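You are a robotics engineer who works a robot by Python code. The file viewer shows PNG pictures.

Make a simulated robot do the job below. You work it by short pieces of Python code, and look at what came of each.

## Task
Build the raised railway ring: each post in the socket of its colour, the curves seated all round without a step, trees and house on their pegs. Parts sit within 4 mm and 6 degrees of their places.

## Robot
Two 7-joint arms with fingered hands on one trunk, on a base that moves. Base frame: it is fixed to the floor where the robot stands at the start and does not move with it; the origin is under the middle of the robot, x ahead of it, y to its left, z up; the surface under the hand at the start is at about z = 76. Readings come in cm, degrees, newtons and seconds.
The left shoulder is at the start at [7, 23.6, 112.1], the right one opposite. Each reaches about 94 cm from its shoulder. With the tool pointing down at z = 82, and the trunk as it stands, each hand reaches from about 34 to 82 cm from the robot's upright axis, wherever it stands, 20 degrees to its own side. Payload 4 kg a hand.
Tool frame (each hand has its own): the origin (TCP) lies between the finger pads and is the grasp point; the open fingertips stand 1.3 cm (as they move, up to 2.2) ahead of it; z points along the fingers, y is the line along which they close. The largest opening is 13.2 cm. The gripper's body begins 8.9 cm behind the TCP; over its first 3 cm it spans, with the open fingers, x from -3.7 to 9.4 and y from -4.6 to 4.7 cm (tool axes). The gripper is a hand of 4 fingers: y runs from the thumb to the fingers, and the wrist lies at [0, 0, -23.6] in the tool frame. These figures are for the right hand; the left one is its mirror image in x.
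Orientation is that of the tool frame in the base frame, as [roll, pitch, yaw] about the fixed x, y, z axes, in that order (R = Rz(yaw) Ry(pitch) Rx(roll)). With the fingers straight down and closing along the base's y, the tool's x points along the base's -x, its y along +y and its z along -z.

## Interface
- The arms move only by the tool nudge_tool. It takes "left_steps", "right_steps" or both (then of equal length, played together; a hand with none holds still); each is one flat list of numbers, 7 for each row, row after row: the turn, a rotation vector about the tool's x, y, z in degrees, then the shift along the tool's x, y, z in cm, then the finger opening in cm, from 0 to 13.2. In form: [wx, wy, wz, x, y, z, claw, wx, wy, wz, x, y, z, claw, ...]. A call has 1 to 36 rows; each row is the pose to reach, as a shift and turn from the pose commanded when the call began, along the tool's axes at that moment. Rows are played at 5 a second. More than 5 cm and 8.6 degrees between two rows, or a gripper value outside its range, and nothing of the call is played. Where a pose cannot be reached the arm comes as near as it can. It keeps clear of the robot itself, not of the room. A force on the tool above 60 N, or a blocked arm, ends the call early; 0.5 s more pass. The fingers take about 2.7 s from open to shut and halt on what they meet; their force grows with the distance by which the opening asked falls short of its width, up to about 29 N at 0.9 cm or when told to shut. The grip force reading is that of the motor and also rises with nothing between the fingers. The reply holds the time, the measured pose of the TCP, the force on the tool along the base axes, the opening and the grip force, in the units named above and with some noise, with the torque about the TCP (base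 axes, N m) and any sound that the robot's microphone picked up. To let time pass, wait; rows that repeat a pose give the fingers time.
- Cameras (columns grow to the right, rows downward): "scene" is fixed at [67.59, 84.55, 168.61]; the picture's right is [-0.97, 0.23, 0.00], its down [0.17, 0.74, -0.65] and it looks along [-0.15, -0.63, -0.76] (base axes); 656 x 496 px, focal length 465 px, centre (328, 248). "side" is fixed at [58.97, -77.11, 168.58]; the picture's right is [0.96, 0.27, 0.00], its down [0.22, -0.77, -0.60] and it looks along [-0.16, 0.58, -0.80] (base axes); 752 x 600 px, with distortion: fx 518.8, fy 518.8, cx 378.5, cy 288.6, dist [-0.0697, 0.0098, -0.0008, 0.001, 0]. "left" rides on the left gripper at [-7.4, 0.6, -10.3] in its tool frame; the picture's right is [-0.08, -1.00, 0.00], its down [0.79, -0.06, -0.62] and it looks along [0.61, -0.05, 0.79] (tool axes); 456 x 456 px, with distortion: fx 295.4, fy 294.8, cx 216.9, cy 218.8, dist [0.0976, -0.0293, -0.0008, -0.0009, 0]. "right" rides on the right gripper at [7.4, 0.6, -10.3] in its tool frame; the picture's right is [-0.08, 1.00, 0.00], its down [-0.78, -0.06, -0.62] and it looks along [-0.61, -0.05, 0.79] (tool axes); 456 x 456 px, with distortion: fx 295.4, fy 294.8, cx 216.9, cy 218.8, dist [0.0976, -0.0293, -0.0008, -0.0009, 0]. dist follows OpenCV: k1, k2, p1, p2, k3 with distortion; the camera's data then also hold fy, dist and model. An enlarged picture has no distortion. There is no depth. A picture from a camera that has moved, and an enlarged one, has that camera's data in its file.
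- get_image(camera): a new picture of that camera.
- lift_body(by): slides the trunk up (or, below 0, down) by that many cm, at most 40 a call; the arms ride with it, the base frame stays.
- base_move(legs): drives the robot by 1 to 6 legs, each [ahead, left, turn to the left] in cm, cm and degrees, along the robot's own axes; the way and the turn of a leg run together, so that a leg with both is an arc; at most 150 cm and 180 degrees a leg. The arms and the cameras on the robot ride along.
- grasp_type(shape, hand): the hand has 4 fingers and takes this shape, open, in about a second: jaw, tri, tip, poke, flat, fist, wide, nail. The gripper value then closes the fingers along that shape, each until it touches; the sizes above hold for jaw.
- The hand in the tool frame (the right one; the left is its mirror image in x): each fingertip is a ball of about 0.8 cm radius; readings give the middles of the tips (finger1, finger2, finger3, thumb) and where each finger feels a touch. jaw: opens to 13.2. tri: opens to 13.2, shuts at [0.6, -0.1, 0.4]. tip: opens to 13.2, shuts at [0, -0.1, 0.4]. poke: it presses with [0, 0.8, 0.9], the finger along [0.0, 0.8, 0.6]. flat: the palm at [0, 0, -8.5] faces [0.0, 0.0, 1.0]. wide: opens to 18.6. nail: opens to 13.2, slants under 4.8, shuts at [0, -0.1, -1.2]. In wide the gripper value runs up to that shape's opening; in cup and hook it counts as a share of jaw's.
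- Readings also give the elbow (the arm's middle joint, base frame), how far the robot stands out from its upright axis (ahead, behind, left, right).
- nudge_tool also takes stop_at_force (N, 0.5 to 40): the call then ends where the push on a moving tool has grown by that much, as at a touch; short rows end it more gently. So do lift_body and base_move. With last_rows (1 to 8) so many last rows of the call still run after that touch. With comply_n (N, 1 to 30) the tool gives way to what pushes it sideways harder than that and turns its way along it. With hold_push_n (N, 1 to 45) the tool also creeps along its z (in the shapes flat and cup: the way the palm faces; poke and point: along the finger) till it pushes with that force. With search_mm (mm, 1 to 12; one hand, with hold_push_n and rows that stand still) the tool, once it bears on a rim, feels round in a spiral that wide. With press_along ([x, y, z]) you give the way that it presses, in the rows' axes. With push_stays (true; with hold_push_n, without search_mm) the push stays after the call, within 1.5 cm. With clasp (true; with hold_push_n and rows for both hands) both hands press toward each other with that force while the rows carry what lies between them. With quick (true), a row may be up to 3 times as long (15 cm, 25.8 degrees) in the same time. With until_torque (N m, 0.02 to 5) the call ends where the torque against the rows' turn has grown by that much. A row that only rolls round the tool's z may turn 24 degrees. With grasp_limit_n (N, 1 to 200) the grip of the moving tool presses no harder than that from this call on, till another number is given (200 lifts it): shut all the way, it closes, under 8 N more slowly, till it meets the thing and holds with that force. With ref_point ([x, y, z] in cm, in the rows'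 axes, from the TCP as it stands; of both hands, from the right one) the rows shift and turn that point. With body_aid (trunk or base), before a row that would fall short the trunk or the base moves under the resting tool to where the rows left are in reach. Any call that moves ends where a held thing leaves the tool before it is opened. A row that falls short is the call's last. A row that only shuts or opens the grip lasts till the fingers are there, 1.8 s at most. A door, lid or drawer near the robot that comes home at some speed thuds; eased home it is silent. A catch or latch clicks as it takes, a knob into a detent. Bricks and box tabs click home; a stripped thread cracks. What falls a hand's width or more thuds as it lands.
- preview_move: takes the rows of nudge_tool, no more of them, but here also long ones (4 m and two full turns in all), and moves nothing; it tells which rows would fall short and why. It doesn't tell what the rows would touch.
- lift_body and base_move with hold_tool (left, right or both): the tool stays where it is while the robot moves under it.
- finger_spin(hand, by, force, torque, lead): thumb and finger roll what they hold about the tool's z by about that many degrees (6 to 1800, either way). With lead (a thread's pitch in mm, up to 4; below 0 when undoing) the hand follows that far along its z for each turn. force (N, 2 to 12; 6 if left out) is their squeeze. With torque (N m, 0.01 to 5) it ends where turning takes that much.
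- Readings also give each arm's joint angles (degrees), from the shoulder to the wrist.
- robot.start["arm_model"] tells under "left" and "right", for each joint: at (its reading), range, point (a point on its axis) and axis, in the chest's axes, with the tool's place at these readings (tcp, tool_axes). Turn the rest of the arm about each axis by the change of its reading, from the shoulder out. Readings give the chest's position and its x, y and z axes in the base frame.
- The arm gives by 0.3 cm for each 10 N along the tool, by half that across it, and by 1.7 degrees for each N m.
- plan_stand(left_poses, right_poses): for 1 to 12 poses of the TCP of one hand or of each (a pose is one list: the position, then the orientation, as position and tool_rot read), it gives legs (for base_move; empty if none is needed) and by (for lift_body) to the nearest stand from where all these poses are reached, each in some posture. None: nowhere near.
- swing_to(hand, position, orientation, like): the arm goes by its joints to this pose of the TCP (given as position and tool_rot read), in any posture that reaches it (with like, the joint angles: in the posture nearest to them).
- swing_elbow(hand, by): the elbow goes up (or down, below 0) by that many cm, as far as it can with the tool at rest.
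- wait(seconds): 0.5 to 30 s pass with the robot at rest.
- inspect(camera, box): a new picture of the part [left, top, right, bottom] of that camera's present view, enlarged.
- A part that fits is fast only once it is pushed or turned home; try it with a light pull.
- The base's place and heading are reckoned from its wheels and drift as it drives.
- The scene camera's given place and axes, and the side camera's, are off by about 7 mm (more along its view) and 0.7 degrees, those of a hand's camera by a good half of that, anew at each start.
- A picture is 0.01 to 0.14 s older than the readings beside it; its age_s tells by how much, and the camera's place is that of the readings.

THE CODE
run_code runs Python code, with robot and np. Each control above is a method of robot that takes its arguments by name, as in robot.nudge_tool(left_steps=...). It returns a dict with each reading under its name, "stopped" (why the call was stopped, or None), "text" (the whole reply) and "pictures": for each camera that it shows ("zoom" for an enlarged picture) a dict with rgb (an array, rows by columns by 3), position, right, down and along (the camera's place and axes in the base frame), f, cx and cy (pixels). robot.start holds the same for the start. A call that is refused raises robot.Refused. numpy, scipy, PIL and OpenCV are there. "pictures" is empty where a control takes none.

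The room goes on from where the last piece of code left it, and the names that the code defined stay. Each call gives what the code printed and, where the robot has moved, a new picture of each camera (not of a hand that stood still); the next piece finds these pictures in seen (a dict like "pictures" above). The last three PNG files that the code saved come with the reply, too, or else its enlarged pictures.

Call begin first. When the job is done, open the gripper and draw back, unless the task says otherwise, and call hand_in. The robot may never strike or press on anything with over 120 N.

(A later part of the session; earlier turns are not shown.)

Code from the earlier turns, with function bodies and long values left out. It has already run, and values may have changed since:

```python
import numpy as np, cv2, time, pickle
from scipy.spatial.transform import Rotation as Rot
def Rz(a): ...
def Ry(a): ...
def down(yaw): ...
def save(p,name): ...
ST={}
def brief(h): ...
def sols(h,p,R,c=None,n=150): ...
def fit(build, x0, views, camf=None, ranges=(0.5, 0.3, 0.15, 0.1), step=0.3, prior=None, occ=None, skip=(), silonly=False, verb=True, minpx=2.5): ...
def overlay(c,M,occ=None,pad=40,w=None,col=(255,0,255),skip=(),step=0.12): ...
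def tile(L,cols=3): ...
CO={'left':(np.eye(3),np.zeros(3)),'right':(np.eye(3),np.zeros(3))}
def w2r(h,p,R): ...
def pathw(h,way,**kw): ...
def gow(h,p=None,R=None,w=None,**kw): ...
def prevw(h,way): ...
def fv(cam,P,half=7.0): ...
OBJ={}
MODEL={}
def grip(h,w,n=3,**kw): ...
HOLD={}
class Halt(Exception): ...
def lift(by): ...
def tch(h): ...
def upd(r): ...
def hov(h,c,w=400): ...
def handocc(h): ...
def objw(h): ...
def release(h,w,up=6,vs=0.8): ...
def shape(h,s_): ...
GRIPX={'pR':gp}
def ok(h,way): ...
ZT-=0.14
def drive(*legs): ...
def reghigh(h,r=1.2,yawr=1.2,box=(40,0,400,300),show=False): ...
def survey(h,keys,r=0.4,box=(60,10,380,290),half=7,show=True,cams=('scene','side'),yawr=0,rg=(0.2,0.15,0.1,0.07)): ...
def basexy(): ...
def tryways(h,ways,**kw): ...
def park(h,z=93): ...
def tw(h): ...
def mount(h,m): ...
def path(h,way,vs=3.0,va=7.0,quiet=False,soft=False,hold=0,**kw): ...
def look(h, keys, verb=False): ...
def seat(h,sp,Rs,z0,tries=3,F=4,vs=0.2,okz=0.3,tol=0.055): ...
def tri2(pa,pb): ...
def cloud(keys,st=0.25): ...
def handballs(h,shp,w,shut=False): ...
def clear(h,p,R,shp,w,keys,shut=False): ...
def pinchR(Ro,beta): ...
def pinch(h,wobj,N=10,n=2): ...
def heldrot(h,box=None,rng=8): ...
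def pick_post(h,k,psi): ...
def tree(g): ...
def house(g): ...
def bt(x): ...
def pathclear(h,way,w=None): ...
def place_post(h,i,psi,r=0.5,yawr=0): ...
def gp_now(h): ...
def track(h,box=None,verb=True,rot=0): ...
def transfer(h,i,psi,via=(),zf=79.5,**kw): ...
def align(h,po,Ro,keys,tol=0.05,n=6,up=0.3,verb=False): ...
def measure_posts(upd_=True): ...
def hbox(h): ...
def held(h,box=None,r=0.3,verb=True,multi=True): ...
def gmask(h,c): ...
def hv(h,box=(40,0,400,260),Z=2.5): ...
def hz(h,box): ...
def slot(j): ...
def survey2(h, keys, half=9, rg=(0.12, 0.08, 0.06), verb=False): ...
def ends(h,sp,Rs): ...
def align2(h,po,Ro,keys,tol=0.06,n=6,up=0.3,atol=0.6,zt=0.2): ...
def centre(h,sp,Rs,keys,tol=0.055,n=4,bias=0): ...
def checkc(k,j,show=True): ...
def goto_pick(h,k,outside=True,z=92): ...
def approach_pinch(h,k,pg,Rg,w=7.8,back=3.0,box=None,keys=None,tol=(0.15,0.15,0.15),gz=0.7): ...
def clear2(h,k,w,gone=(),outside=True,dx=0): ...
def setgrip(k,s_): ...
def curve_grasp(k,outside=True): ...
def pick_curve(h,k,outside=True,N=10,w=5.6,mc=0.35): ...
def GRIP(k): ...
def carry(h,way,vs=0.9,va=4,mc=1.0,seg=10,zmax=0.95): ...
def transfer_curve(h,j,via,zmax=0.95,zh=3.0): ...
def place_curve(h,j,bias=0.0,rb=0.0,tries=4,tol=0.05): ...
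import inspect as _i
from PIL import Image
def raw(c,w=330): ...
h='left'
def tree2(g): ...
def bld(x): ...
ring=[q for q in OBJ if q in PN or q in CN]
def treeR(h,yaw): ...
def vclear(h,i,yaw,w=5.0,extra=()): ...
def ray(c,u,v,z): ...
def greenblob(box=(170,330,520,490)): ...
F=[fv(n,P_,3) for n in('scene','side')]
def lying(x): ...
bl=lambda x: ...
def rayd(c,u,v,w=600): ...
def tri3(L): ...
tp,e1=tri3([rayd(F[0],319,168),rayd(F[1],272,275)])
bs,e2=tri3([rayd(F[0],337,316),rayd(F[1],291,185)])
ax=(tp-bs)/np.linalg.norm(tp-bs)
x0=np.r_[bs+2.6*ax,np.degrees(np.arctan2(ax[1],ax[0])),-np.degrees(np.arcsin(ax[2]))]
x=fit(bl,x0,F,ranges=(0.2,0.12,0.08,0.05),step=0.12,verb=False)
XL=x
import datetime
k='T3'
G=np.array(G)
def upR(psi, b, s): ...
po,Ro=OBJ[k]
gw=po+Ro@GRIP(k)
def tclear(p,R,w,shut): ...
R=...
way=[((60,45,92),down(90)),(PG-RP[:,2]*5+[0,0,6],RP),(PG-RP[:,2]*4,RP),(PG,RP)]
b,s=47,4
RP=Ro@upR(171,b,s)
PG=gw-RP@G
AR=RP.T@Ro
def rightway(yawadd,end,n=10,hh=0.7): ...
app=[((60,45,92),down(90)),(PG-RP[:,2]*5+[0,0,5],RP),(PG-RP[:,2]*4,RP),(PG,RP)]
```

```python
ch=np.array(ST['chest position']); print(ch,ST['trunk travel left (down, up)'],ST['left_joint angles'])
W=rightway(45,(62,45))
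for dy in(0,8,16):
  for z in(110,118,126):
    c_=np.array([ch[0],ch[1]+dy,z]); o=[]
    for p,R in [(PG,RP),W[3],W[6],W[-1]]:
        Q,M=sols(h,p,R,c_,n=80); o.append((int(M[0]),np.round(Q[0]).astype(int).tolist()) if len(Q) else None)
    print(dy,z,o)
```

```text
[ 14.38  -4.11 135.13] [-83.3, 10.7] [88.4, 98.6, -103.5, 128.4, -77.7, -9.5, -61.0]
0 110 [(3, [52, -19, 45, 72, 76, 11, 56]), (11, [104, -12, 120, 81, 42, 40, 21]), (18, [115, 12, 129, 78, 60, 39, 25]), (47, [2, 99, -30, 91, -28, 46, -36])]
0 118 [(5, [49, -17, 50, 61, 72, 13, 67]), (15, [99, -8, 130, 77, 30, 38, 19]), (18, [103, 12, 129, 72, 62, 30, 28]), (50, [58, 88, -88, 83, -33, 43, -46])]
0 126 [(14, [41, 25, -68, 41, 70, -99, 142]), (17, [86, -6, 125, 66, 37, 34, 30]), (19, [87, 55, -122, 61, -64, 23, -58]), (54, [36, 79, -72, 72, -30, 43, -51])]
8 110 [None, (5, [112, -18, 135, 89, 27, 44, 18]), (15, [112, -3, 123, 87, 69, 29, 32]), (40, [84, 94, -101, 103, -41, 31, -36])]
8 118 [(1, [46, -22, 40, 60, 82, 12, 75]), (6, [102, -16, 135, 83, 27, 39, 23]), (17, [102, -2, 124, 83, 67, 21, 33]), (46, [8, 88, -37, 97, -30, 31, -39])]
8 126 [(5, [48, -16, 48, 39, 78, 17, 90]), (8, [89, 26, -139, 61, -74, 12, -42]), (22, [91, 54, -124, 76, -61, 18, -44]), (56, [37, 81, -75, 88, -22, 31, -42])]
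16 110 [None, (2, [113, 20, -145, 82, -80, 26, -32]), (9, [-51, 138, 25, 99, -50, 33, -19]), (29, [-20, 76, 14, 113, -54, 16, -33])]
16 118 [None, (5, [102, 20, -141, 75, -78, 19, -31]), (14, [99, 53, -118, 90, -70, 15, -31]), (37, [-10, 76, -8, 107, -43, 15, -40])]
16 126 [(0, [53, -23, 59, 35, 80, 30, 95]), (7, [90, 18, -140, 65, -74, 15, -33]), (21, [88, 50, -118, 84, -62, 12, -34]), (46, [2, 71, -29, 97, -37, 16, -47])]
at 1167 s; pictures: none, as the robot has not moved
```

```python
def inrob(p,R,bx,by,th): return Rz(-th)@(p-[bx,by,0])+[ch[0],ch[1],0],Rz(-th)@R
for (bx,by,th) in((14,-4,0),(14,-12,0),(14,-4,20),(14,-4,35),(14,-12,20),(14,6,35),(14,6,50)):
  for z in(120,128,136):
    c_=np.array([ch[0],ch[1],z]); o=[]
    for p,R in [(PG-RP[:,2]*4,RP),(PG,RP),W[3],W[6],W[-1]]:
        Q,M=sols(h,*inrob(p,R,bx,by,th),c_,n=80)
        kk=(Q[:,0]>20)&(Q[:,2]<0)&(Q[:,4]<0) if len(Q) else []
        o.append((int(M[0]) if len(Q) else -1,int(M[kk][0]) if len(Q) and kk.any() else -1))
    print(bx,by,th,z,o)
```

```text
14 -4 0 120 [(3, -1), (7, 4), (14, 6), (17, 12), (53, 53)]
14 -4 0 128 [(12, 12), (20, 20), (18, 10), (22, 22), (55, 55)]
14 -4 0 136 [(26, 26), (20, 12), (31, 28), (27, 27), (51, 51)]
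14 -12 0 120 [(11, 8), (16, 13), (25, 6), (13, 13), (44, 44)]
14 -12 0 128 [(25, 24), (29, 29), (28, 21), (19, 19), (45, 45)]
14 -12 0 136 [(21, 13), (-1, -1), (20, 11), (20, 3), (-1, -1)]
14 -4 20 120 [(19, 17), (21, 21), (19, 18), (11, 11), (43, 43)]
14 -4 20 128 [(-1, -1), (-1, -1), (14, 8), (23, 0), (45, 45)]
14 -4 20 136 [(-1, -1), (-1, -1), (-1, -1), (-1, -1), (27, 27)]
14 -4 35 120 [(-1, -1), (-1, -1), (-1, -1), (-1, -1), (36, 36)]
14 -4 35 128 [(-1, -1), (-1, -1), (-1, -1), (-1, -1), (20, 20)]
14 -4 35 136 [(-1, -1), (-1, -1), (-1, -1), (-1, -1), (-1, -1)]
14 -12 20 120 [(23, 23), (19, 19), (19, 9), (18, -1), (33, 33)]
14 -12 20 128 [(-1, -1), (-1, -1), (-1, -1), (-1, -1), (17, 17)]
14 -12 20 136 [(-1, -1), (-1, -1), (-1, -1), (-1, -1), (-1, -1)]
14 6 35 120 [(-1, -1), (-1, -1), (-1, -1), (12, 0), (43, 43)]
14 6 35 128 [(-1, -1), (-1, -1), (-1, -1), (5, 5), (44, 44)]
14 6 35 136 [(-1, -1), (-1, -1), (-1, -1), (-1, -1), (28, 28)]
14 6 50 120 [(-1, -1), (-1, -1), (-1, -1), (-1, -1), (24, 24)]
14 6 50 128 [(-1, -1), (-1, -1), (-1, -1), (-1, -1), (14, 14)]
14 6 50 136 [(-1, -1), (-1, -1), (-1, -1), (-1, -1), (-1, -1)]
at 1167 s; pictures: none, as the robot has not moved
```

```python
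pr_,Rr_=tw('right'); pathw('right',[(pr_+[0,0,6],None,None)],quiet=True)
way=[((55,44,101),down(90))]; ok(h,way); pathw(h,[(a,b_,6.2) for a,b_ in way],quiet=True)
drive([0,-4,0]); lift(-5); print(ST['chest position']); reghigh(h); CO['right']=CO['left']
shape(h,'tip'); grip(h,6.2,n=6); print(ST['left_fingertips'],brief(h))
app=[(PG-RP[:,2]*5+[0,0,6],RP),(PG-RP[:,2]*4,RP),(PG,RP)]
for ya,end in((0,(58,45)),(45,(62,45)),(80,(62,45))):
    W=rightway(ya,end); print(ya,prevw(h,app+W)[:400])
Image.new('RGB',(8,8)).save('z.png')
```

```text
base [14.44, -7.87, 0.1] []
[14.38, -8.0, 130.83]
  register left d= [-0.01 -0.05 -0.   -0.21] ztot 0.06 score 1.97 [(1290, 1340, 0.3)]
[[-2.24, 9.98, -0.99], [-0.02, 3.88, 0.48], [2.29, 9.9, -0.85], [-0.02, -4.03, 0.37]] left p=[54.85 39.68 95.95] rot=[-180.    -0.1  -90.3] F=[ 0.6  0.2 -0.4] M=[0.05 0.01 0.01] w=6.22 g=0.0 q=[ 91  83 -97 110 -84  -2 -64]
0 left hand would fall short: row 3 (row 3: joint 3 at its end (1 is at the shoulder); short by 1.1 cm and 0.0 degrees; the last pose is in reach with the trunk moved by -15.0 cm; with body_aid the robot looks for a place from which the rows are in reach)
45 left hand would fall short: row 3 (row 3: joint 3 at its end (1 is at the shoulder); short by 1.1 cm and 0.0 degrees; another posture of the arm reaches the last pose; with body_aid the robot looks for a place from which the rows are in reach)
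80 left hand would fall short: row 3 (row 3: joint 3 at its end (1 is at the shoulder); short by 1.1 cm and 0.0 degrees; another posture of the arm reaches the last pose; with body_aid the robot looks for a place from which the rows are in reach)
at 1178 s; pictures: scene, right, left, side, z.png
```

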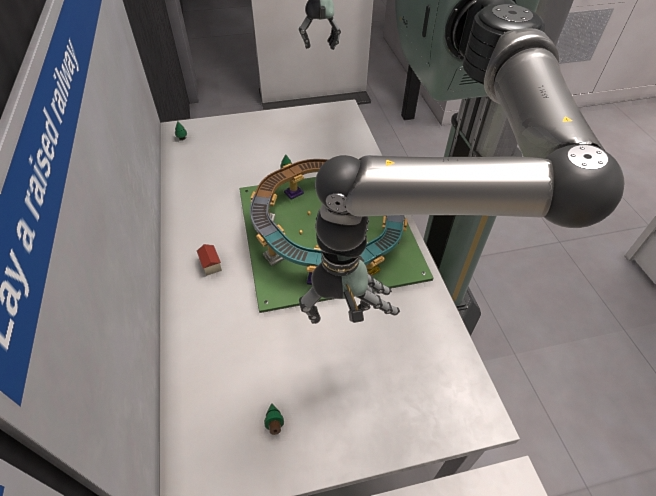

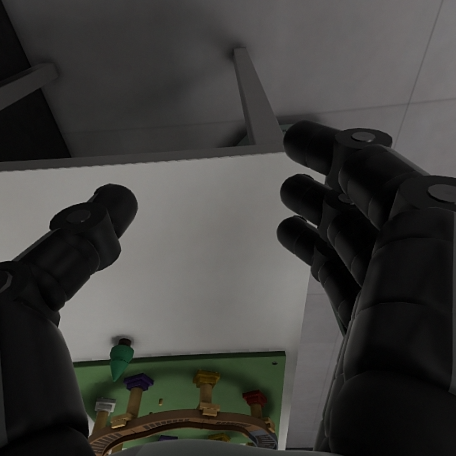

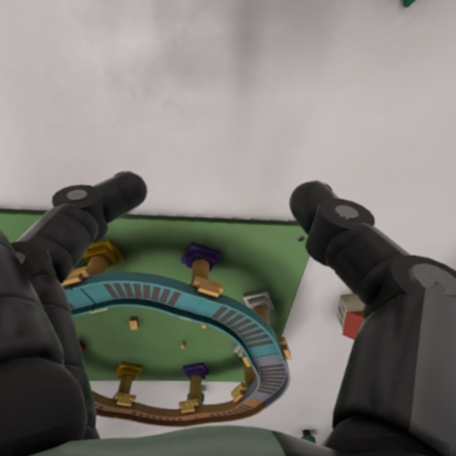

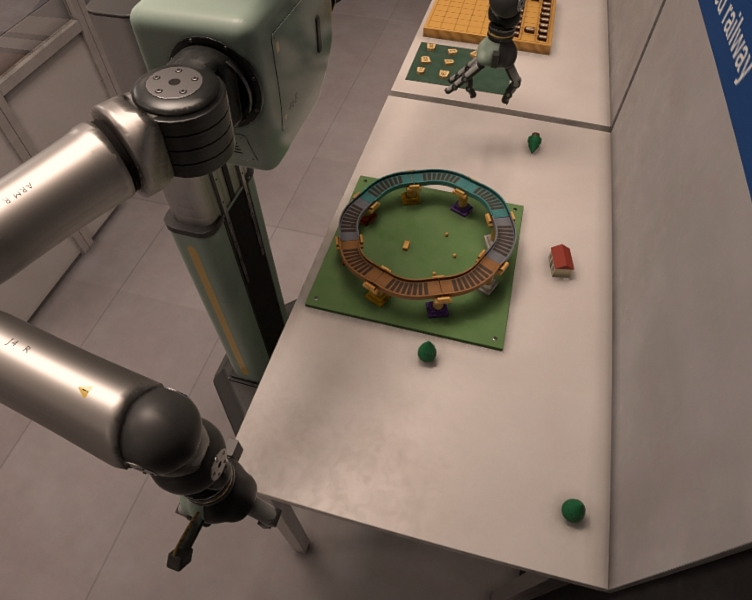

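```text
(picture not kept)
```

```python
W=rightway(45,(62,45))
for nm,(p,R) in [('high',app[0]),('pre',app[1]),('pg',app[2]),('1',W[1]),('2',W[2]),('3',W[3]),('5',W[5]),('7',W[7])]:
    Q,M=sols(h,*w2r(h,p,R),n=200); kk=(Q[:,0]>0)&(Q[:,2]<0); Q=Q[kk]; M=M[kk]; o=np.argsort(Q[:,2]); print(nm,len(Q))
    for j in o[np.linspace(0,len(o)-1,5).astype(int)]: print('    ',int(M[j]),np.round(Q[j]).astype(int))
```

```text
high 50
     3 [  48   27  -81   43   80 -111  134]
     0 [  42   37  -67   62   37 -108  172]
     0 [  42   37  -67   62   36 -108  172]
     0 [  39   37  -57   66   15 -108 -172]
     3 [  43   26  -30   46  -75 -111 -100]
pre 68
     0 [ 60   9 -96   2 -69 -51 -88]
     0 [ 38  28 -61  46  37 -96 172]
     19 [ 39  21 -59  34  58 -90 152]
     20 [ 40  17 -55  29  63 -85 146]
     0 [ 50   4 -24   2  68 -51 136]
pg 70
     0 [  57   13  -88    2  -57  -56 -100]
     26 [  50   27  -64   29  -51  -80 -109]
     0 [ 37  26 -56  39  35 -88 172]
     24 [  40   32  -54   44  -16  -91 -142]
     0 [ 48   8 -32   2  57 -57 147]
1 68
     0 [ 61  15 -96   3 -69 -39 -91]
     25 [  47   30  -46   35  -58  -83 -110]
     0 [ 34  30 -42  49  28 -93 172]
     0 [  33   32  -39   52    9  -94 -172]
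     5 [ 51   8   0   7  70 -42 121]
2 79
     0 [  73   20 -147   29  -69   13  -59]
     8 [ 63  25 -84  16 -75 -40 -89]
     4 [ 31  29 -27  53  25 -95 167]
     0 [ 30  29 -25  54  20 -95 172]
     13 [ 42  14 -14  28  70 -72 119]
3 82
     0 [  79   27 -147   39  -64   20  -56]
     5 [ 64  30 -80  19 -78 -32 -89]
     16 [ 30  26 -14  53  32 -96 155]
     0 [ 28  27 -10  57  12 -97 172]
     19 [  32   28   -2   52  -38  -96 -146]
5 41
     0 [  86   40 -147   49  -50   33  -51]
     17 [  77   42 -123   40  -66   22  -67]
     6 [ 68  41 -93  28 -78   2 -83]
     2 [ 60  39 -52  18 -82 -32 -99]
     2 [  57   39  -37   19  -82  -44 -103]
7 52
     0 [  88   54 -147   56  -30   44  -43]
     25 [  77   56 -121   49  -52   37  -62]
     13 [ 64  54 -91  37 -71  24 -80]
     0 [  57   46  -49   16  -84   -8 -103]
     0 [  53   45  -22   12  -84  -32 -111]
at 1178 s; pictures: none, as the robot has not moved
```

```python
def servo_pinch(h,k,pg,Rg,w=6.0,back=4.0,tol=(0.08,0.1,0.1)):
    Gt=Rg.T@(OBJ[k][0]+OBJ[k][1]@GRIP(k)-pg)
    for bk in (back,1.0,0,0,0):
        q=pg-Rg[:,2]*bk
        if bk==back: pathw(h,[(q,Rg,w)],quiet=True,vs=1.5)
        else:
            if bk==0 and last==0: gow(h,q-Rg[:,2]*0.3,Rg,quiet=True,stop_at_force=4)
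            gow(h,q,Rg,vs=0.5 if bk else 0.25,stop_at_force=3,quiet=True,soft=True)
        last=bk; p,Rn=tw(h); HOLD[h]=(k,Rn.T@(OBJ[k][0]-p),Rn.T@OBJ[k][1]); g0=gp_now(h)
        c=held(h,(50,0,380,340),r=0.5 if bk==back else 0.25,multi=False); g=gp_now(h)
        if np.abs(g-g0).max()>0.6 or held.sc<1.5: save(hov(h,c),'sh.png'); HOLD.pop(h); raise Halt('grip point off')
        d=Rn@(g-g0); CO[h]=(CO[h][0],CO[h][1]-d*0.9)
        if bk==0 and (np.abs(g-Gt)<tol).all(): break
    return c
print(CO[h])
GRIPX[k]=np.array([0,0,2.14]); po,Ro=OBJ[k]; gw=po+Ro@GRIP(k)
R1=down(XL[3]+180); P1=gw-R1@G; print(P1,tclear(P1,R1,6,False),tclear(P1,R1,3.6,True))
E1=np.r_[62,43,P1[2]]
way=[(P1+[0,0,8],R1),(P1,R1),(E1+[0,0,0.6],down(XL[3]+180-60))]; ok(h,way)
pathw(h,[(way[0][0],R1,6.0)],quiet=True)
p0_=tw(h)[0]; CO[h]=(CO[h][0],CO[h][1]+[0.1,0,0]); print(tw(h)[0]-p0_); CO[h]=(CO[h][0],CO[h][1]-[0.1,0,0])
c=servo_pinch(h,k,P1,R1); save(hov(h,c,400),'sh.png'); print(brief(h),CO[h])
```

```text
(array([[ 1.,  0.,  0.],
       [-0.,  1.,  0.],
       [ 0.,  0.,  1.]]), array([0.04, 0.17, 0.06]))
[69.23 50.22 78.4 ] (np.float64(1.1), [0.0, -4.0, 0.4]) (np.float64(1.1), [0.0, -2.8, 0.4])
[0.1 0.  0. ]
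  held T3 grip [ 0.06 -0.07  4.66] tilt [72.51 -0.41] turn -87.49 sc 2.16 [(165, 173, 0.13)]
  held T3 grip [-0.05 -0.21  1.34] tilt [71.96 -0.65] turn -88.41 sc 2.10 [(167, 170, 0.17)]
  held T3 grip [ 0.03 -0.02  0.43] tilt [71.83 -0.41] turn 87.43 sc 2.03 [(161, 167, 0.14)]
  held T3 grip [ 0.02 -0.19  0.47] tilt [71.64 -0.65] turn 89.07 sc 2.07 [(166, 169, 0.15)]
left p=[69.11 50.02 78.39] rot=[-179.8   -0.1  -90.8] F=[0.1 0.9 0.6] M=[0.01 0.02 0.03] w=5.99 g=0.2 q=[  72   48 -107   38  -60   16  -95] (array([[ 1.,  0.,  0.],
       [-0.,  1.,  0.],
       [ 0.,  0.,  1.]]), array([-0.  ,  0.26,  0.17]))
at 1188 s; pictures: scene, left, side, sh.png
```

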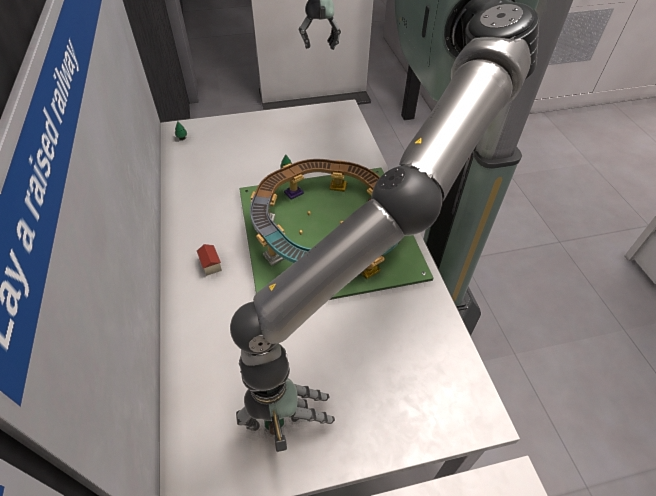

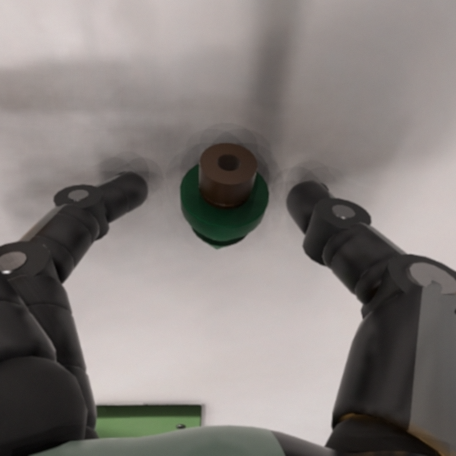

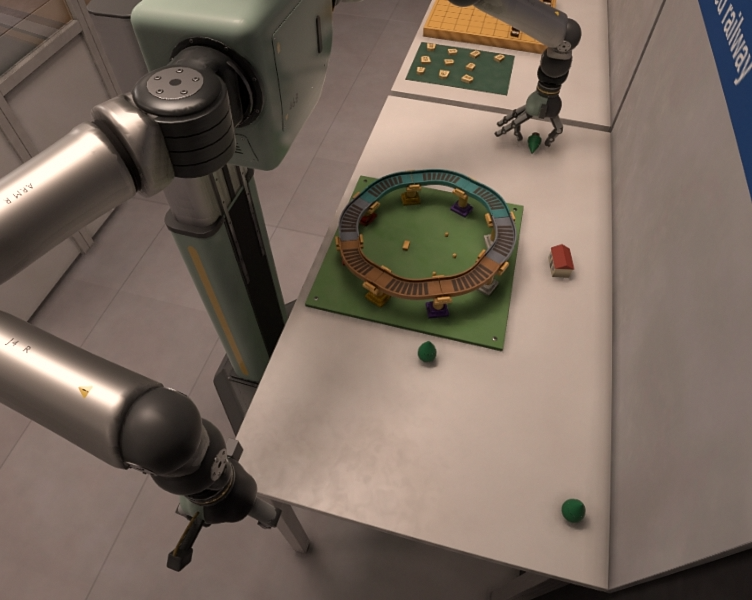

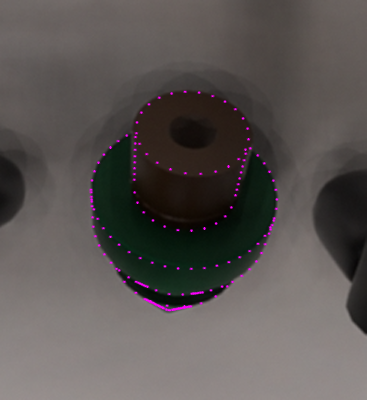

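```python
def rightplan(gw,Ro,yawadd,end,n=10,hh=0.6,b=47,s=4):
    # Ro: lying tree with its x axis pointing down
    RP=Ro@upR(171,b,s); AR=RP.T@Ro; W=[]; u=Ro[:,2]; ax=np.cross(u,[0,0,1.]); an=np.degrees(np.arctan2(np.linalg.norm(ax),u[2])); ax/=np.linalg.norm(ax); V=MODEL[k].verts()
    for t in np.linspace(0,1,n+1):
        R=Rz(yawadd*t)@Rot.from_rotvec(ax*np.radians(an*t)).as_matrix()@RP; Q=R@AR
        low=((V-GRIP(k))@Q.T)[:,2].min(); g=np.r_[gw[:2]*(1-t)+np.array(end)*t,ZT-low+hh]; W.append((g-R@G,R))
    return gw-RP@G,RP,W
for pos,hd,ya in(((66,45),-150,100),((72,42),-150,110),((72,42),-165,130),((70,48),-140,100),((76,40),-160,130),((72,42),-130,90)):
    Ro_=Rz(hd)@Ry(107); g_=np.r_[pos,gw[2]]; PG_,RP_,W_=rightplan(g_,Ro_,ya,(64,43)); o=[]
    for p,R in [(PG_-RP_[:,2]*4+[0,0,3],RP_),(PG_,RP_)]+W_[2::2]:
        Q,M=sols(h,*w2r(h,p,R),n=80); kk=(Q[:,0]>20)&(Q[:,2]<0)&(Q[:,4]<0) if len(Q) else []
        o.append((int(M[kk][0]),int(Q[kk][0][3])) if len(Q) and kk.any() else -1)
    print(pos,hd,ya,o,prevw(h,[(PG_+[0,0,10],down(hd+180)),(PG_-RP_[:,2]*4+[0,0,3],RP_),(PG_,RP_)]+W_)[:150])
```

```text
(66, 45) -150 100 [-1, -1, (33, 89), (18, 73), (20, 54), (30, 42), (49, 51)] every row is in reach
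(72, 42) -150 110 [(8, 101), (0, 86), (33, 80), (20, 62), (22, 46), (32, 47), (60, 62)] every row is in reach
(72, 42) -165 130 [-1, -1, (37, 85), (20, 66), (21, 47), (33, 48), (58, 67)] every row is in reach
(70, 48) -140 100 [(29, 98), (25, 83), (33, 76), (20, 57), (22, 43), (33, 46), (60, 62)] every row is in reach
(76, 40) -160 130 [-1, -1, (32, 77), (20, 56), (21, 40), (33, 52), (62, 71)] every row is in reach
(72, 42) -130 90 [(25, 87), (37, 75), (15, 65), (17, 55), (22, 46), (34, 51), (60, 62)] every row is in reach
at 1188 s; pictures: scene, side
```

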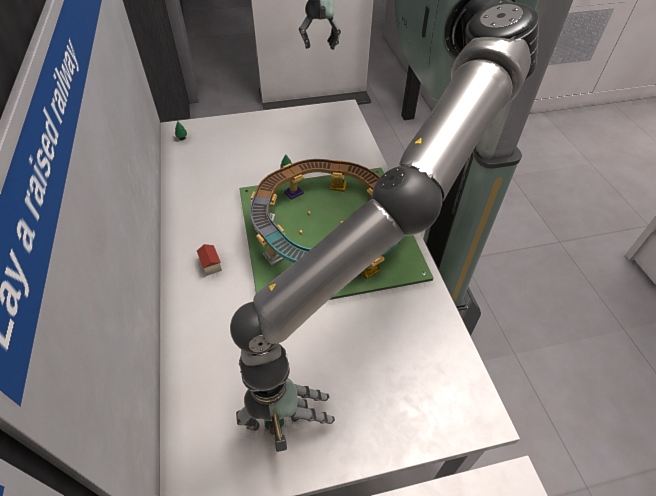

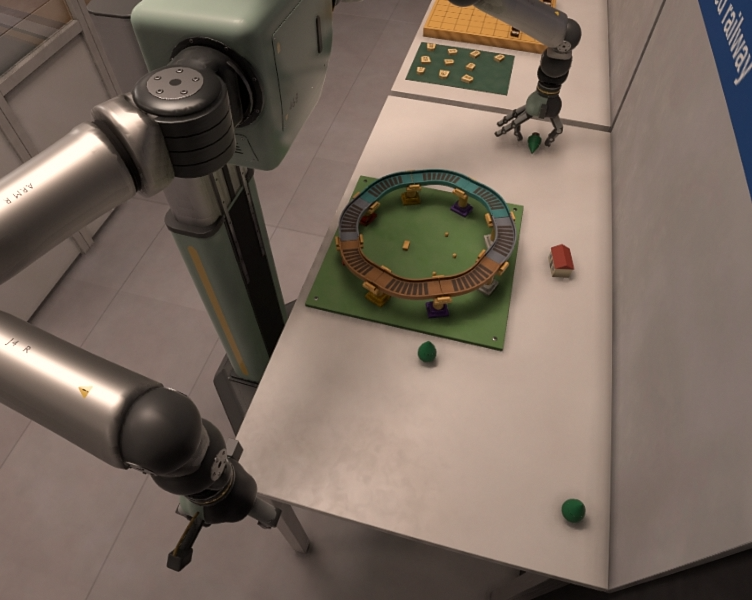

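```python
grip(h,4.6); grip(h,0,grasp_limit_n=8)
if ST[h+'_grip_force']<6: grip(h,0)
print(tch(h),ST[h+'_width'],ST[h+'_grip_force'],ST[h+'_fingertips'])
BX=(50,0,380,340); held(h,BX,multi=False)
p,R=tw(h); gow(h,p+[0,0,0.5],None,vs=0.25,quiet=True); held(h,BX,multi=False)
R2=Rz(-47)@R; gow(h,np.r_[70,47.5,p[2]+0.5],R2,vs=0.5,va=4,quiet=True); c=held(h,BX,multi=False)
po,Ro=objw(h); low=(MODEL[k].verts()@Ro.T+po)[:,2].min()-ZT; print('low',low,'pitch',np.degrees(np.arcsin(Ro[2,2])))
gow(h,tw(h)[0]-[0,0,low+0.15],None,vs=0.15,stop_at_force=1.5,soft=True,quiet=True); c=held(h,BX,multi=False); print(brief(h))
release(h,6.0,up=8); print(OBJ[k])
upd(robot.wait(seconds=2)); save(hov(h,c,400) if h in HOLD else Image.new('RGB',(8,8)),'sh.png') if False else Image.new('RGB',(8,8)).save('z.png')
```

```text
[[nan, nan, nan], [-0.08, 1.8, 0.37], [nan, nan, nan], [-0.02, -1.96, 0.37]] 3.37 7.8 [[-2.31, 8.69, -0.01], [-0.01, 2.4, 0.54], [2.3, 8.58, -0.02], [0.07, -2.62, 0.24]]
  held T3 grip [-0.03  0.01  0.37] tilt [69.83 -1.93] turn 86.83 sc 2.06 [(136, 136, 0.15)]
  held T3 grip [-0.03  0.01  0.37] tilt [69.82 -2.02] turn 83.34 sc 2.07 [(134, 134, 0.15)]
  held T3 grip [-0.02  0.01  0.4 ] tilt [69.97 -2.19] turn 80.88 sc 2.02 [(128, 134, 0.17)]
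low 0.6236854502561613 pitch -19.49528436898007
  ! ['stopped in row 6 (left hand): touch']
  held T3 grip [-0.03  0.    0.38] tilt [70.17 -1.74] turn 79.41 sc 2.01 [(134, 136, 0.16)]
left p=[70.02 47.29 78.35] rot=[-180.    -0.4 -138.1] F=[-0.1 -0.2  0.2] M=[-0.01 -0.02 -0.02] w=3.37 g=8.0 q=[  77   47 -119   45  -55   19 -132]
(array([71.5 , 48.88, 78.85]), array([[ 0.2 ,  0.7 , -0.68],
       [ 0.27, -0.71, -0.65],
       [-0.94, -0.05, -0.33]]))
at 1206 s; pictures: scene, left, side, z.png
```

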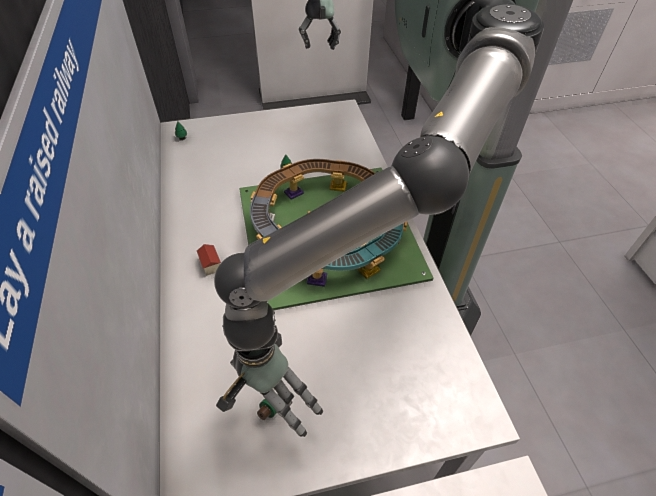

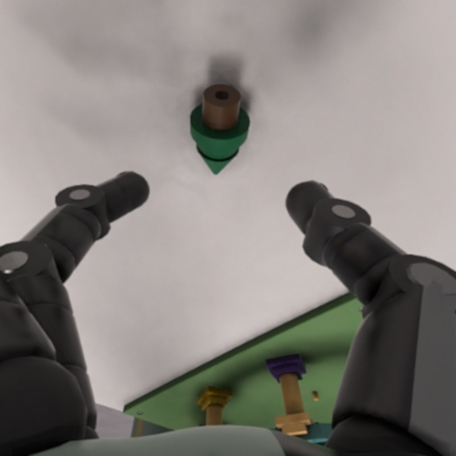

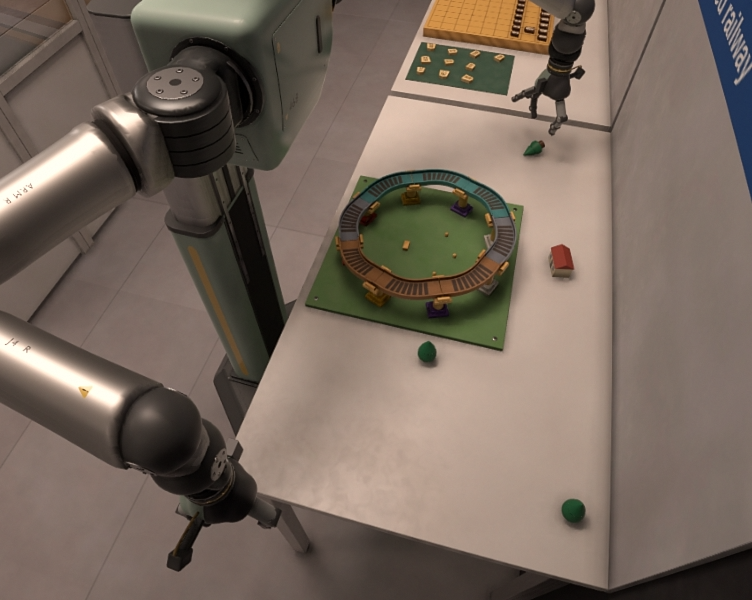

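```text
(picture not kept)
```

```python
GRIPX[k]=np.array([0,0,2.05]); po,Ro=OBJ[k]; hd=np.degrees(np.arctan2(Ro[1,2],Ro[0,2])); x0=np.r_[po+Ro@[0,0,2.6],hd,17.5]; print(x0)
OBJ[k]=lying(x0); po,Ro=OBJ[k]; gw=po+Ro@GRIP(k)
PG,RP,W=rightplan(gw,Ro,100,(64,43))
way=[(PG-RP[:,2]*5+[0,0,4],RP)]; print(pathclear(h,way+[(PG-RP[:,2]*4,RP)],6.0),clear(h,PG,RP,'tip',6,ring)); ok(h,way+[(PG-RP[:,2]*4,RP),(PG,RP)]+W)
pathw(h,[(a,b_,6.0) for a,b_ in way],quiet=True,va=6)
F=[fv(n,gw,3) for n in('scene','side')]; oc=handocc(h)
x=fit(bl,x0,F,ranges=(0.2,0.12,0.08,0.05),step=0.12,verb=False,occ=[oc,oc]); print(x,fit.info)
save(tile([overlay(v,bl(x),w=400,pad=40,step=0.15,occ=oc) for v in F]),'sh.png'); print(brief(h),ST['left_elbow'])
```

```text
[  69.73   47.18   77.99 -136.29   17.5 ]
(np.float64(2.6), 99, np.float64(16.5)) (3.03, 0.77, 17.7)
[  69.84   47.08   77.94 -137.34   16.64] [(320, 342, 0.13), (96, 97, 0.25)]
left p=[67.15 43.44 84.78] rot=[ 165.2   60.5 -142.3] F=[-0.2 -0.5 -0.5] M=[ 0.01 -0.01  0.01] w=5.93 g=0.1 q=[  71   53 -116   96  -65  -76  -80] [42.52, 41.64, 121.91]
at 1209 s; pictures: scene, left, side, sh.png
```

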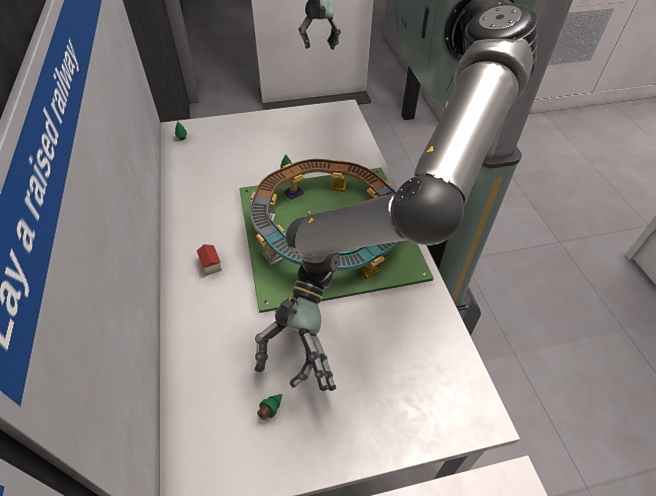

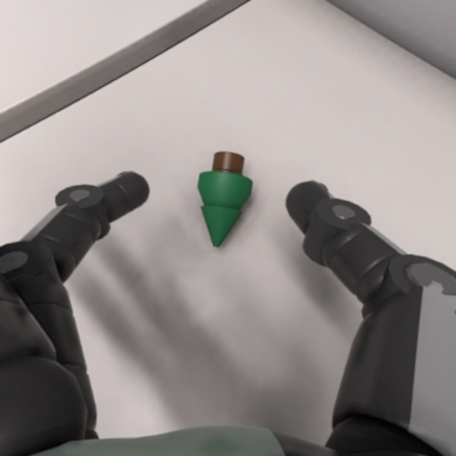

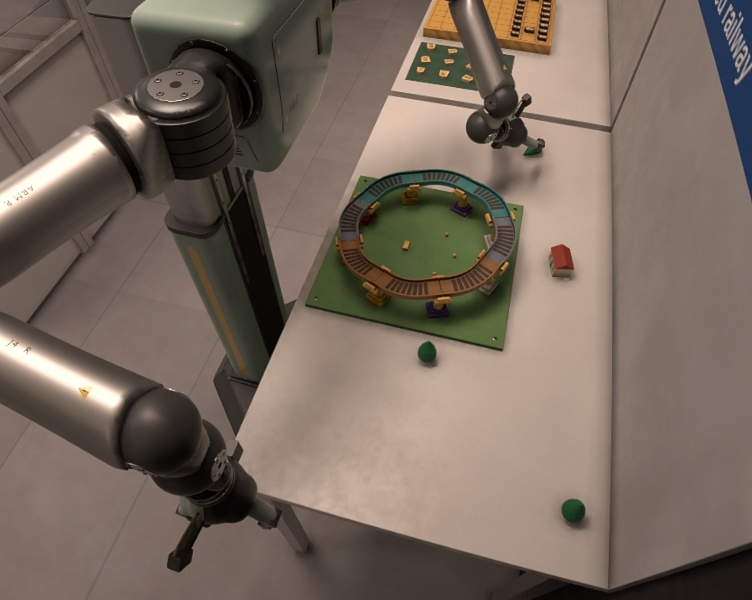

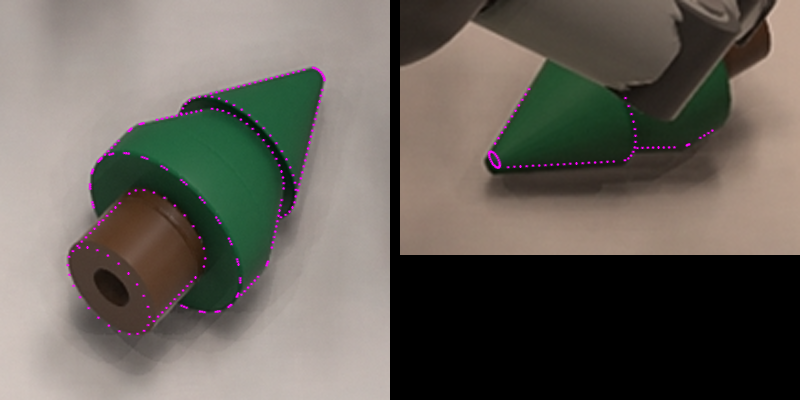

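```python
x[2]=ZT+1.89*np.cos(np.radians(17.5))+0.03; x[4]=17.3; OBJ[k]=lying(x); po,Ro=OBJ[k]; gw=po+Ro@GRIP(k)
PG,RP,W=rightplan(gw,Ro,100,(64,43)); ok(h,[(PG-RP[:,2]*4,RP),(PG,RP)]+W)
c=servo_pinch(h,k,PG,RP,w=5.6); save(hov(h,c,400),'sh.png'); print(brief(h),CO[h][1],ST['left_fingertips'])
```

```text
held T3 grip [-0.1  -0.18  4.51] tilt [45.38  3.76] turn 77.83 sc 2.19 [(132, 132, 0.15)]
  held T3 grip [ 0.01 -0.01  1.44] tilt [45.18  4.03] turn -13.35 sc 2.29 [(117, 117, 0.12)]
  held T3 grip [ 0.   -0.23  0.36] tilt [45.34  4.13] turn 76.72 sc 2.30 [(119, 119, 0.1)]
  held T3 grip [ 0.06 -0.01  0.53] tilt [45.36  4.13] turn 76.78 sc 2.28 [(119, 119, 0.11)]
  held T3 grip [ 0.01 -0.06  0.47] tilt [45.28  4.05] turn -13.12 sc 2.29 [(119, 119, 0.1)]
left p=[69.96 47.01 78.  ] rot=[ 164.9   60.2 -143.9] F=[ 0.3  0.3 -0.5] M=[ 0.01 -0.01 -0.02] w=5.62 g=0.0 q=[  71   48 -131   81  -32  -67 -101] [0.01 0.06 0.25] [[-2.25, 10.14, -1.09], [0.12, 3.56, 0.46], [2.33, 10.35, -1.3], [0.0, -3.81, 0.42]]
at 1219 s; pictures: scene, left, side, sh.png
```

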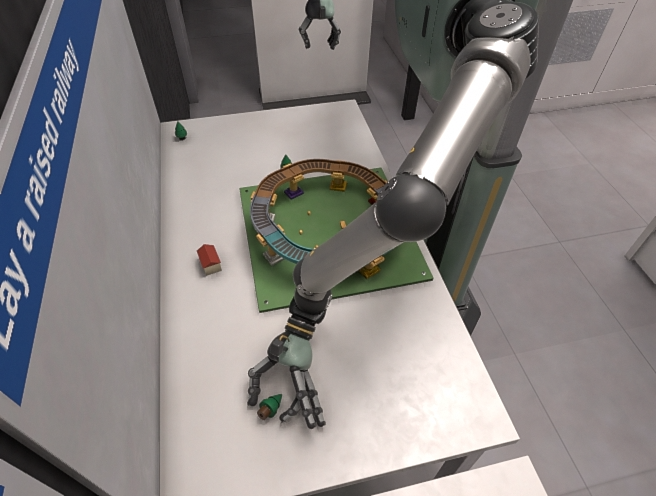

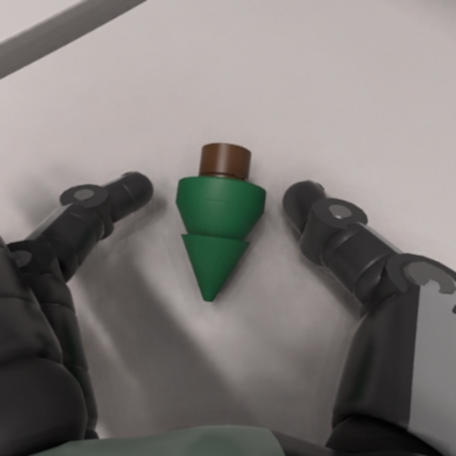

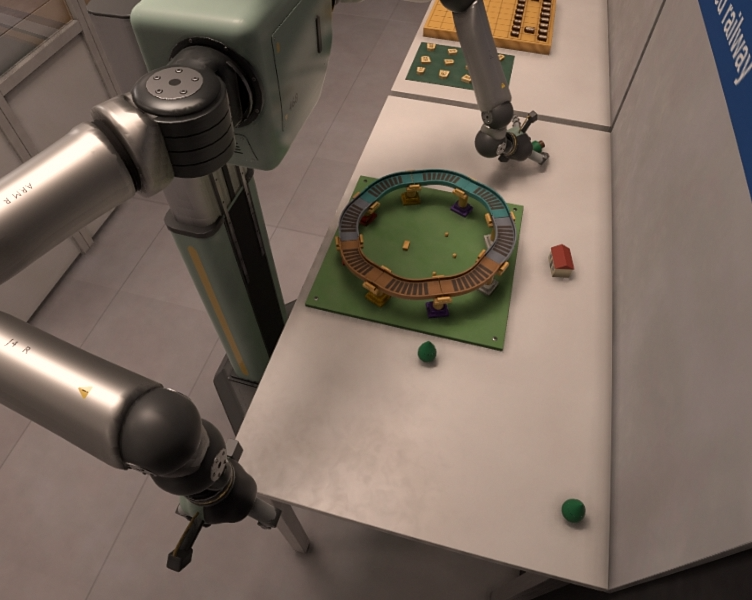

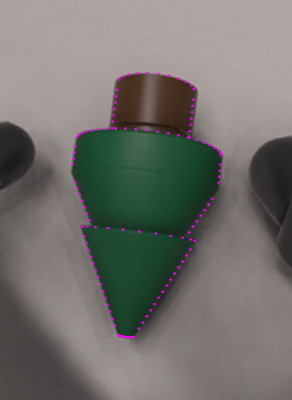

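```python
grip(h,4.6); grip(h,0,grasp_limit_n=9)
if ST[h+'_grip_force']<6: grip(h,0)
print(tch(h),ST[h+'_width'],ST[h+'_grip_force'],ST[h+'_fingertips'],ST[h+'_force'])
held(h,BX,multi=False)
p,R=tw(h); gow(h,p+[0,0,0.5],None,vs=0.25,quiet=True); c=held(h,BX,multi=False)
def contacts(h):
    k,t,A=HOLD[h]; T=np.array(tch(h)); T=(T[~np.isnan(T[:,0])]-t)@A; return np.round(np.c_[np.hypot(T[:,0],T[:,1]),T[:,2]],2).tolist()
print(contacts(h)); save(hov(h,c,400),'sh.png')
```

```text
[[nan, nan, nan], [-0.04, 1.88, 0.4], [nan, nan, nan], [-0.09, -1.93, 0.29]] 3.35 9.5 [[-2.29, 8.81, 0.02], [0.0, 2.42, 0.5], [2.3, 8.55, -0.04], [0.07, -2.64, 0.3]] [-0.4, 0.2, 0.6]
  held T3 grip [0.01 0.03 0.4 ] tilt [45.92  2.96] turn 76.77 sc 2.25 [(107, 107, 0.1)]
  held T3 grip [0.01 0.03 0.41] tilt [45.97  2.85] turn 76.98 sc 2.24 [(105, 107, 0.1)]
[[1.89, 2.11], [1.99, 1.96]]
at 1224 s; pictures: scene, left, side, sh.png
```

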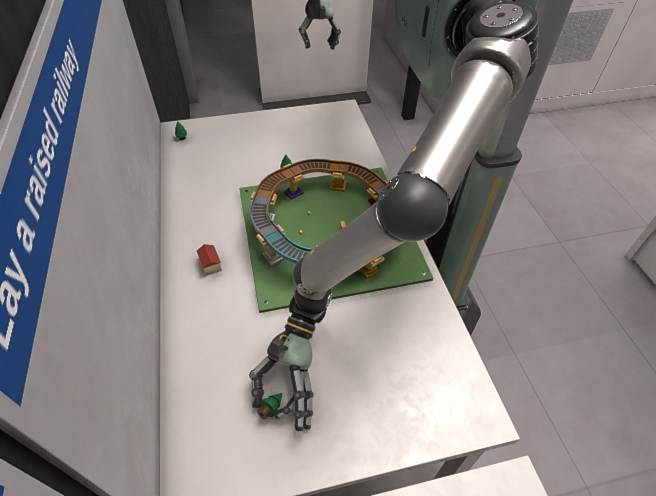

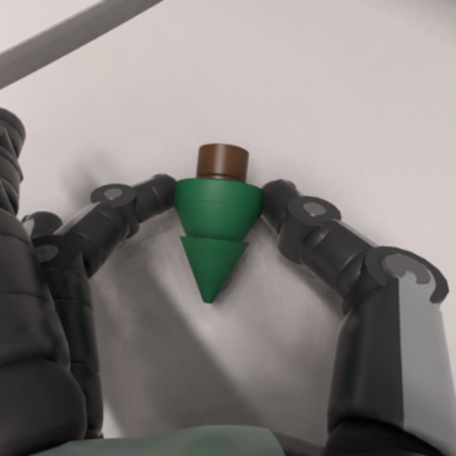

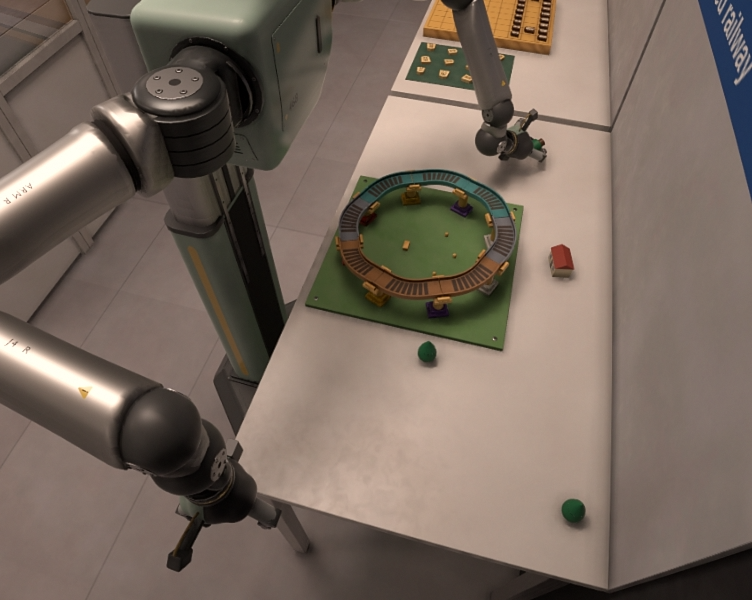

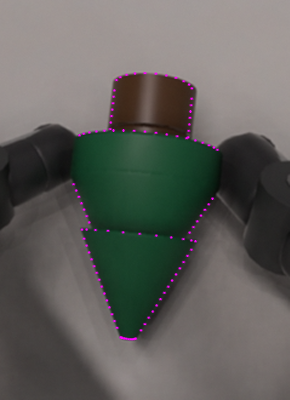

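```python
ok(h,W[1:]); print(pathclear(h,W[1:]))
g00=gp_now(h)
for i,(p,R) in enumerate(W[1:]):
    pathw(h,[(p,R,None)],vs=0.8,va=4,quiet=True); c=held(h,BX,multi=False,verb=False); po,Ro=objw(h)
    low=(MODEL[k].verts()@Ro.T+po)[:,2].min()-ZT
    print(i,gp_now(h),np.degrees(np.arcsin(HOLD[h][2][:2,2])),'low %.2f'%low,'lean %.1f'%np.degrees(np.arccos(Ro[2,2])),contacts(h),ST[h+'_force'],'%.2f'%held.sc)
    if np.abs(gp_now(h)-g00).max()>0.25: break
save(hov(h,c,400),'sh.png'); print(brief(h))
```

```text
(np.float64(5.7), np.float64(22.4), np.float64(14.7))
0 [0.   0.04 0.39] [46.14  2.63] low 0.65 lean 96.3 [[1.82, 1.99], [1.89, 1.96]] [0.4, -0.4, -0.9] 2.26
1 [-0.01  0.02  0.39] [46.5   2.84] low 0.66 lean 85.2 [[1.78, 2.05], [1.95, 2.0]] [0.2, 0.0, 0.0] 2.28
2 [-0.01  0.01  0.38] [46.38  3.  ] low 0.67 lean 74.9 [[1.86, 2.1], [1.84, 1.92]] [-0.5, 0.0, -0.1] 2.27
3 [-0.02  0.01  0.38] [46.41  2.96] low 0.68 lean 63.7 [[1.81, 2.05], [1.9, 1.98]] [-0.2, -0.2, -0.2] 2.31
4 [-0.02  0.02  0.38] [46.49  2.86] low 0.68 lean 53.8 [[1.74, 2.0], [1.93, 1.96]] [-0.3, 0.4, 1.6] 2.30
5 [-0.02  0.02  0.38] [46.46  2.82] low 0.67 lean 42.4 [[1.77, 2.1], [1.94, 2.03]] [-0.1, 0.3, 0.0] 2.29
6 [-0.02  0.01  0.37] [46.49  2.93] low 0.67 lean 32.1 [[1.82, 2.14], [1.95, 1.95]] [1.1, -0.9, -0.9] 2.30
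7 [-0.03  0.02  0.37] [46.53  2.83] low 0.66 lean 21.3 [[1.79, 2.07], [1.99, 1.95]] [-0.2, -0.4, -0.1] 2.33
8 [-0.03  0.02  0.37] [46.53  2.87] low 0.65 lean 10.4 [[1.88, 2.08], [1.91, 1.98]] [0.6, 0.2, -0.1] 2.35
9 [-0.04  0.02  0.37] [46.52  2.84] low 0.59 lean 1.4 [[1.94, 2.06], [1.87, 1.93]] [0.8, 0.6, 0.0] 2.35
left p=[63.69 43.26 78.54] rot=[173.9 -46.6 -41.7] F=[0.8 0.6 0. ] M=[ 0.01 -0.01  0.  ] w=3.33 g=8.8 q=[ 17  68 -43  60 -41  37 -59]
at 1241 s; pictures: scene, left, side, sh.png
```

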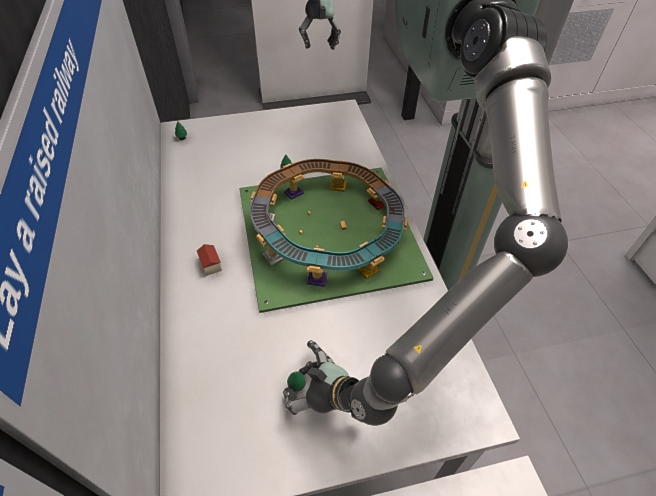

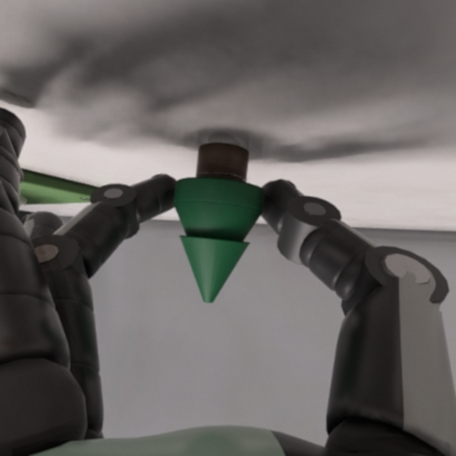

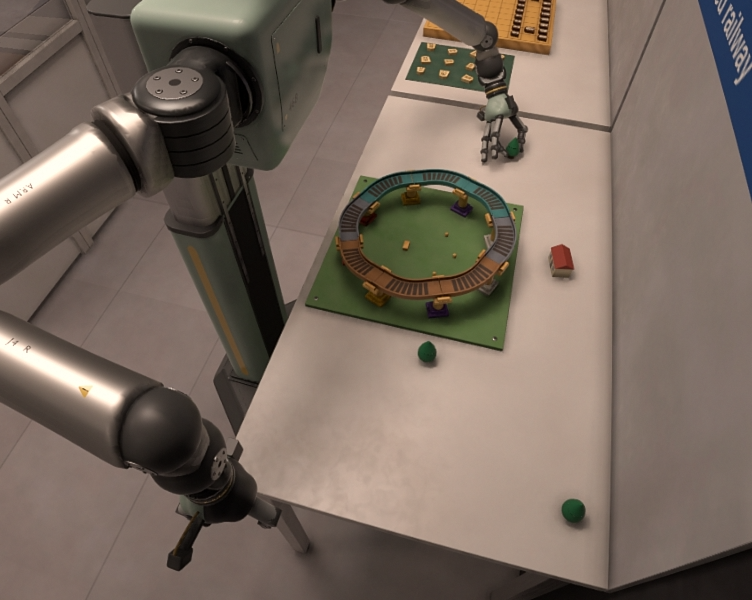

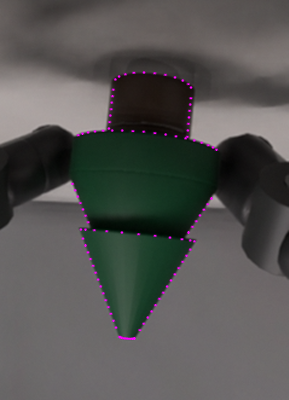

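```python
gow(h,tw(h)[0]-[0,0,0.59+0.3],None,vs=0.12,stop_at_force=1.5,soft=True,quiet=True); c=held(h,BX,multi=False); po,Ro=objw(h); print(po-[0,0,ZT],brief(h))
c.keys(); raw(c,500).save('a.png')
```

```text
! ['stopped in row 6 (left hand): touch']
  held T3 grip [-0.05  0.04  0.34] tilt [46.45  2.95] turn 76.64 sc 2.36 [(107, 107, 0.11)]
[63.79 42.93  0.23] left p=[63.74 43.14 78.25] rot=[173.9 -46.6 -41.7] F=[0.5 0.4 0.2] M=[-0.02 -0.03 -0.01] w=3.37 g=9.4 q=[ 18  67 -44  59 -41  37 -60]
at 1243 s; pictures: scene, left, side, a.png
```

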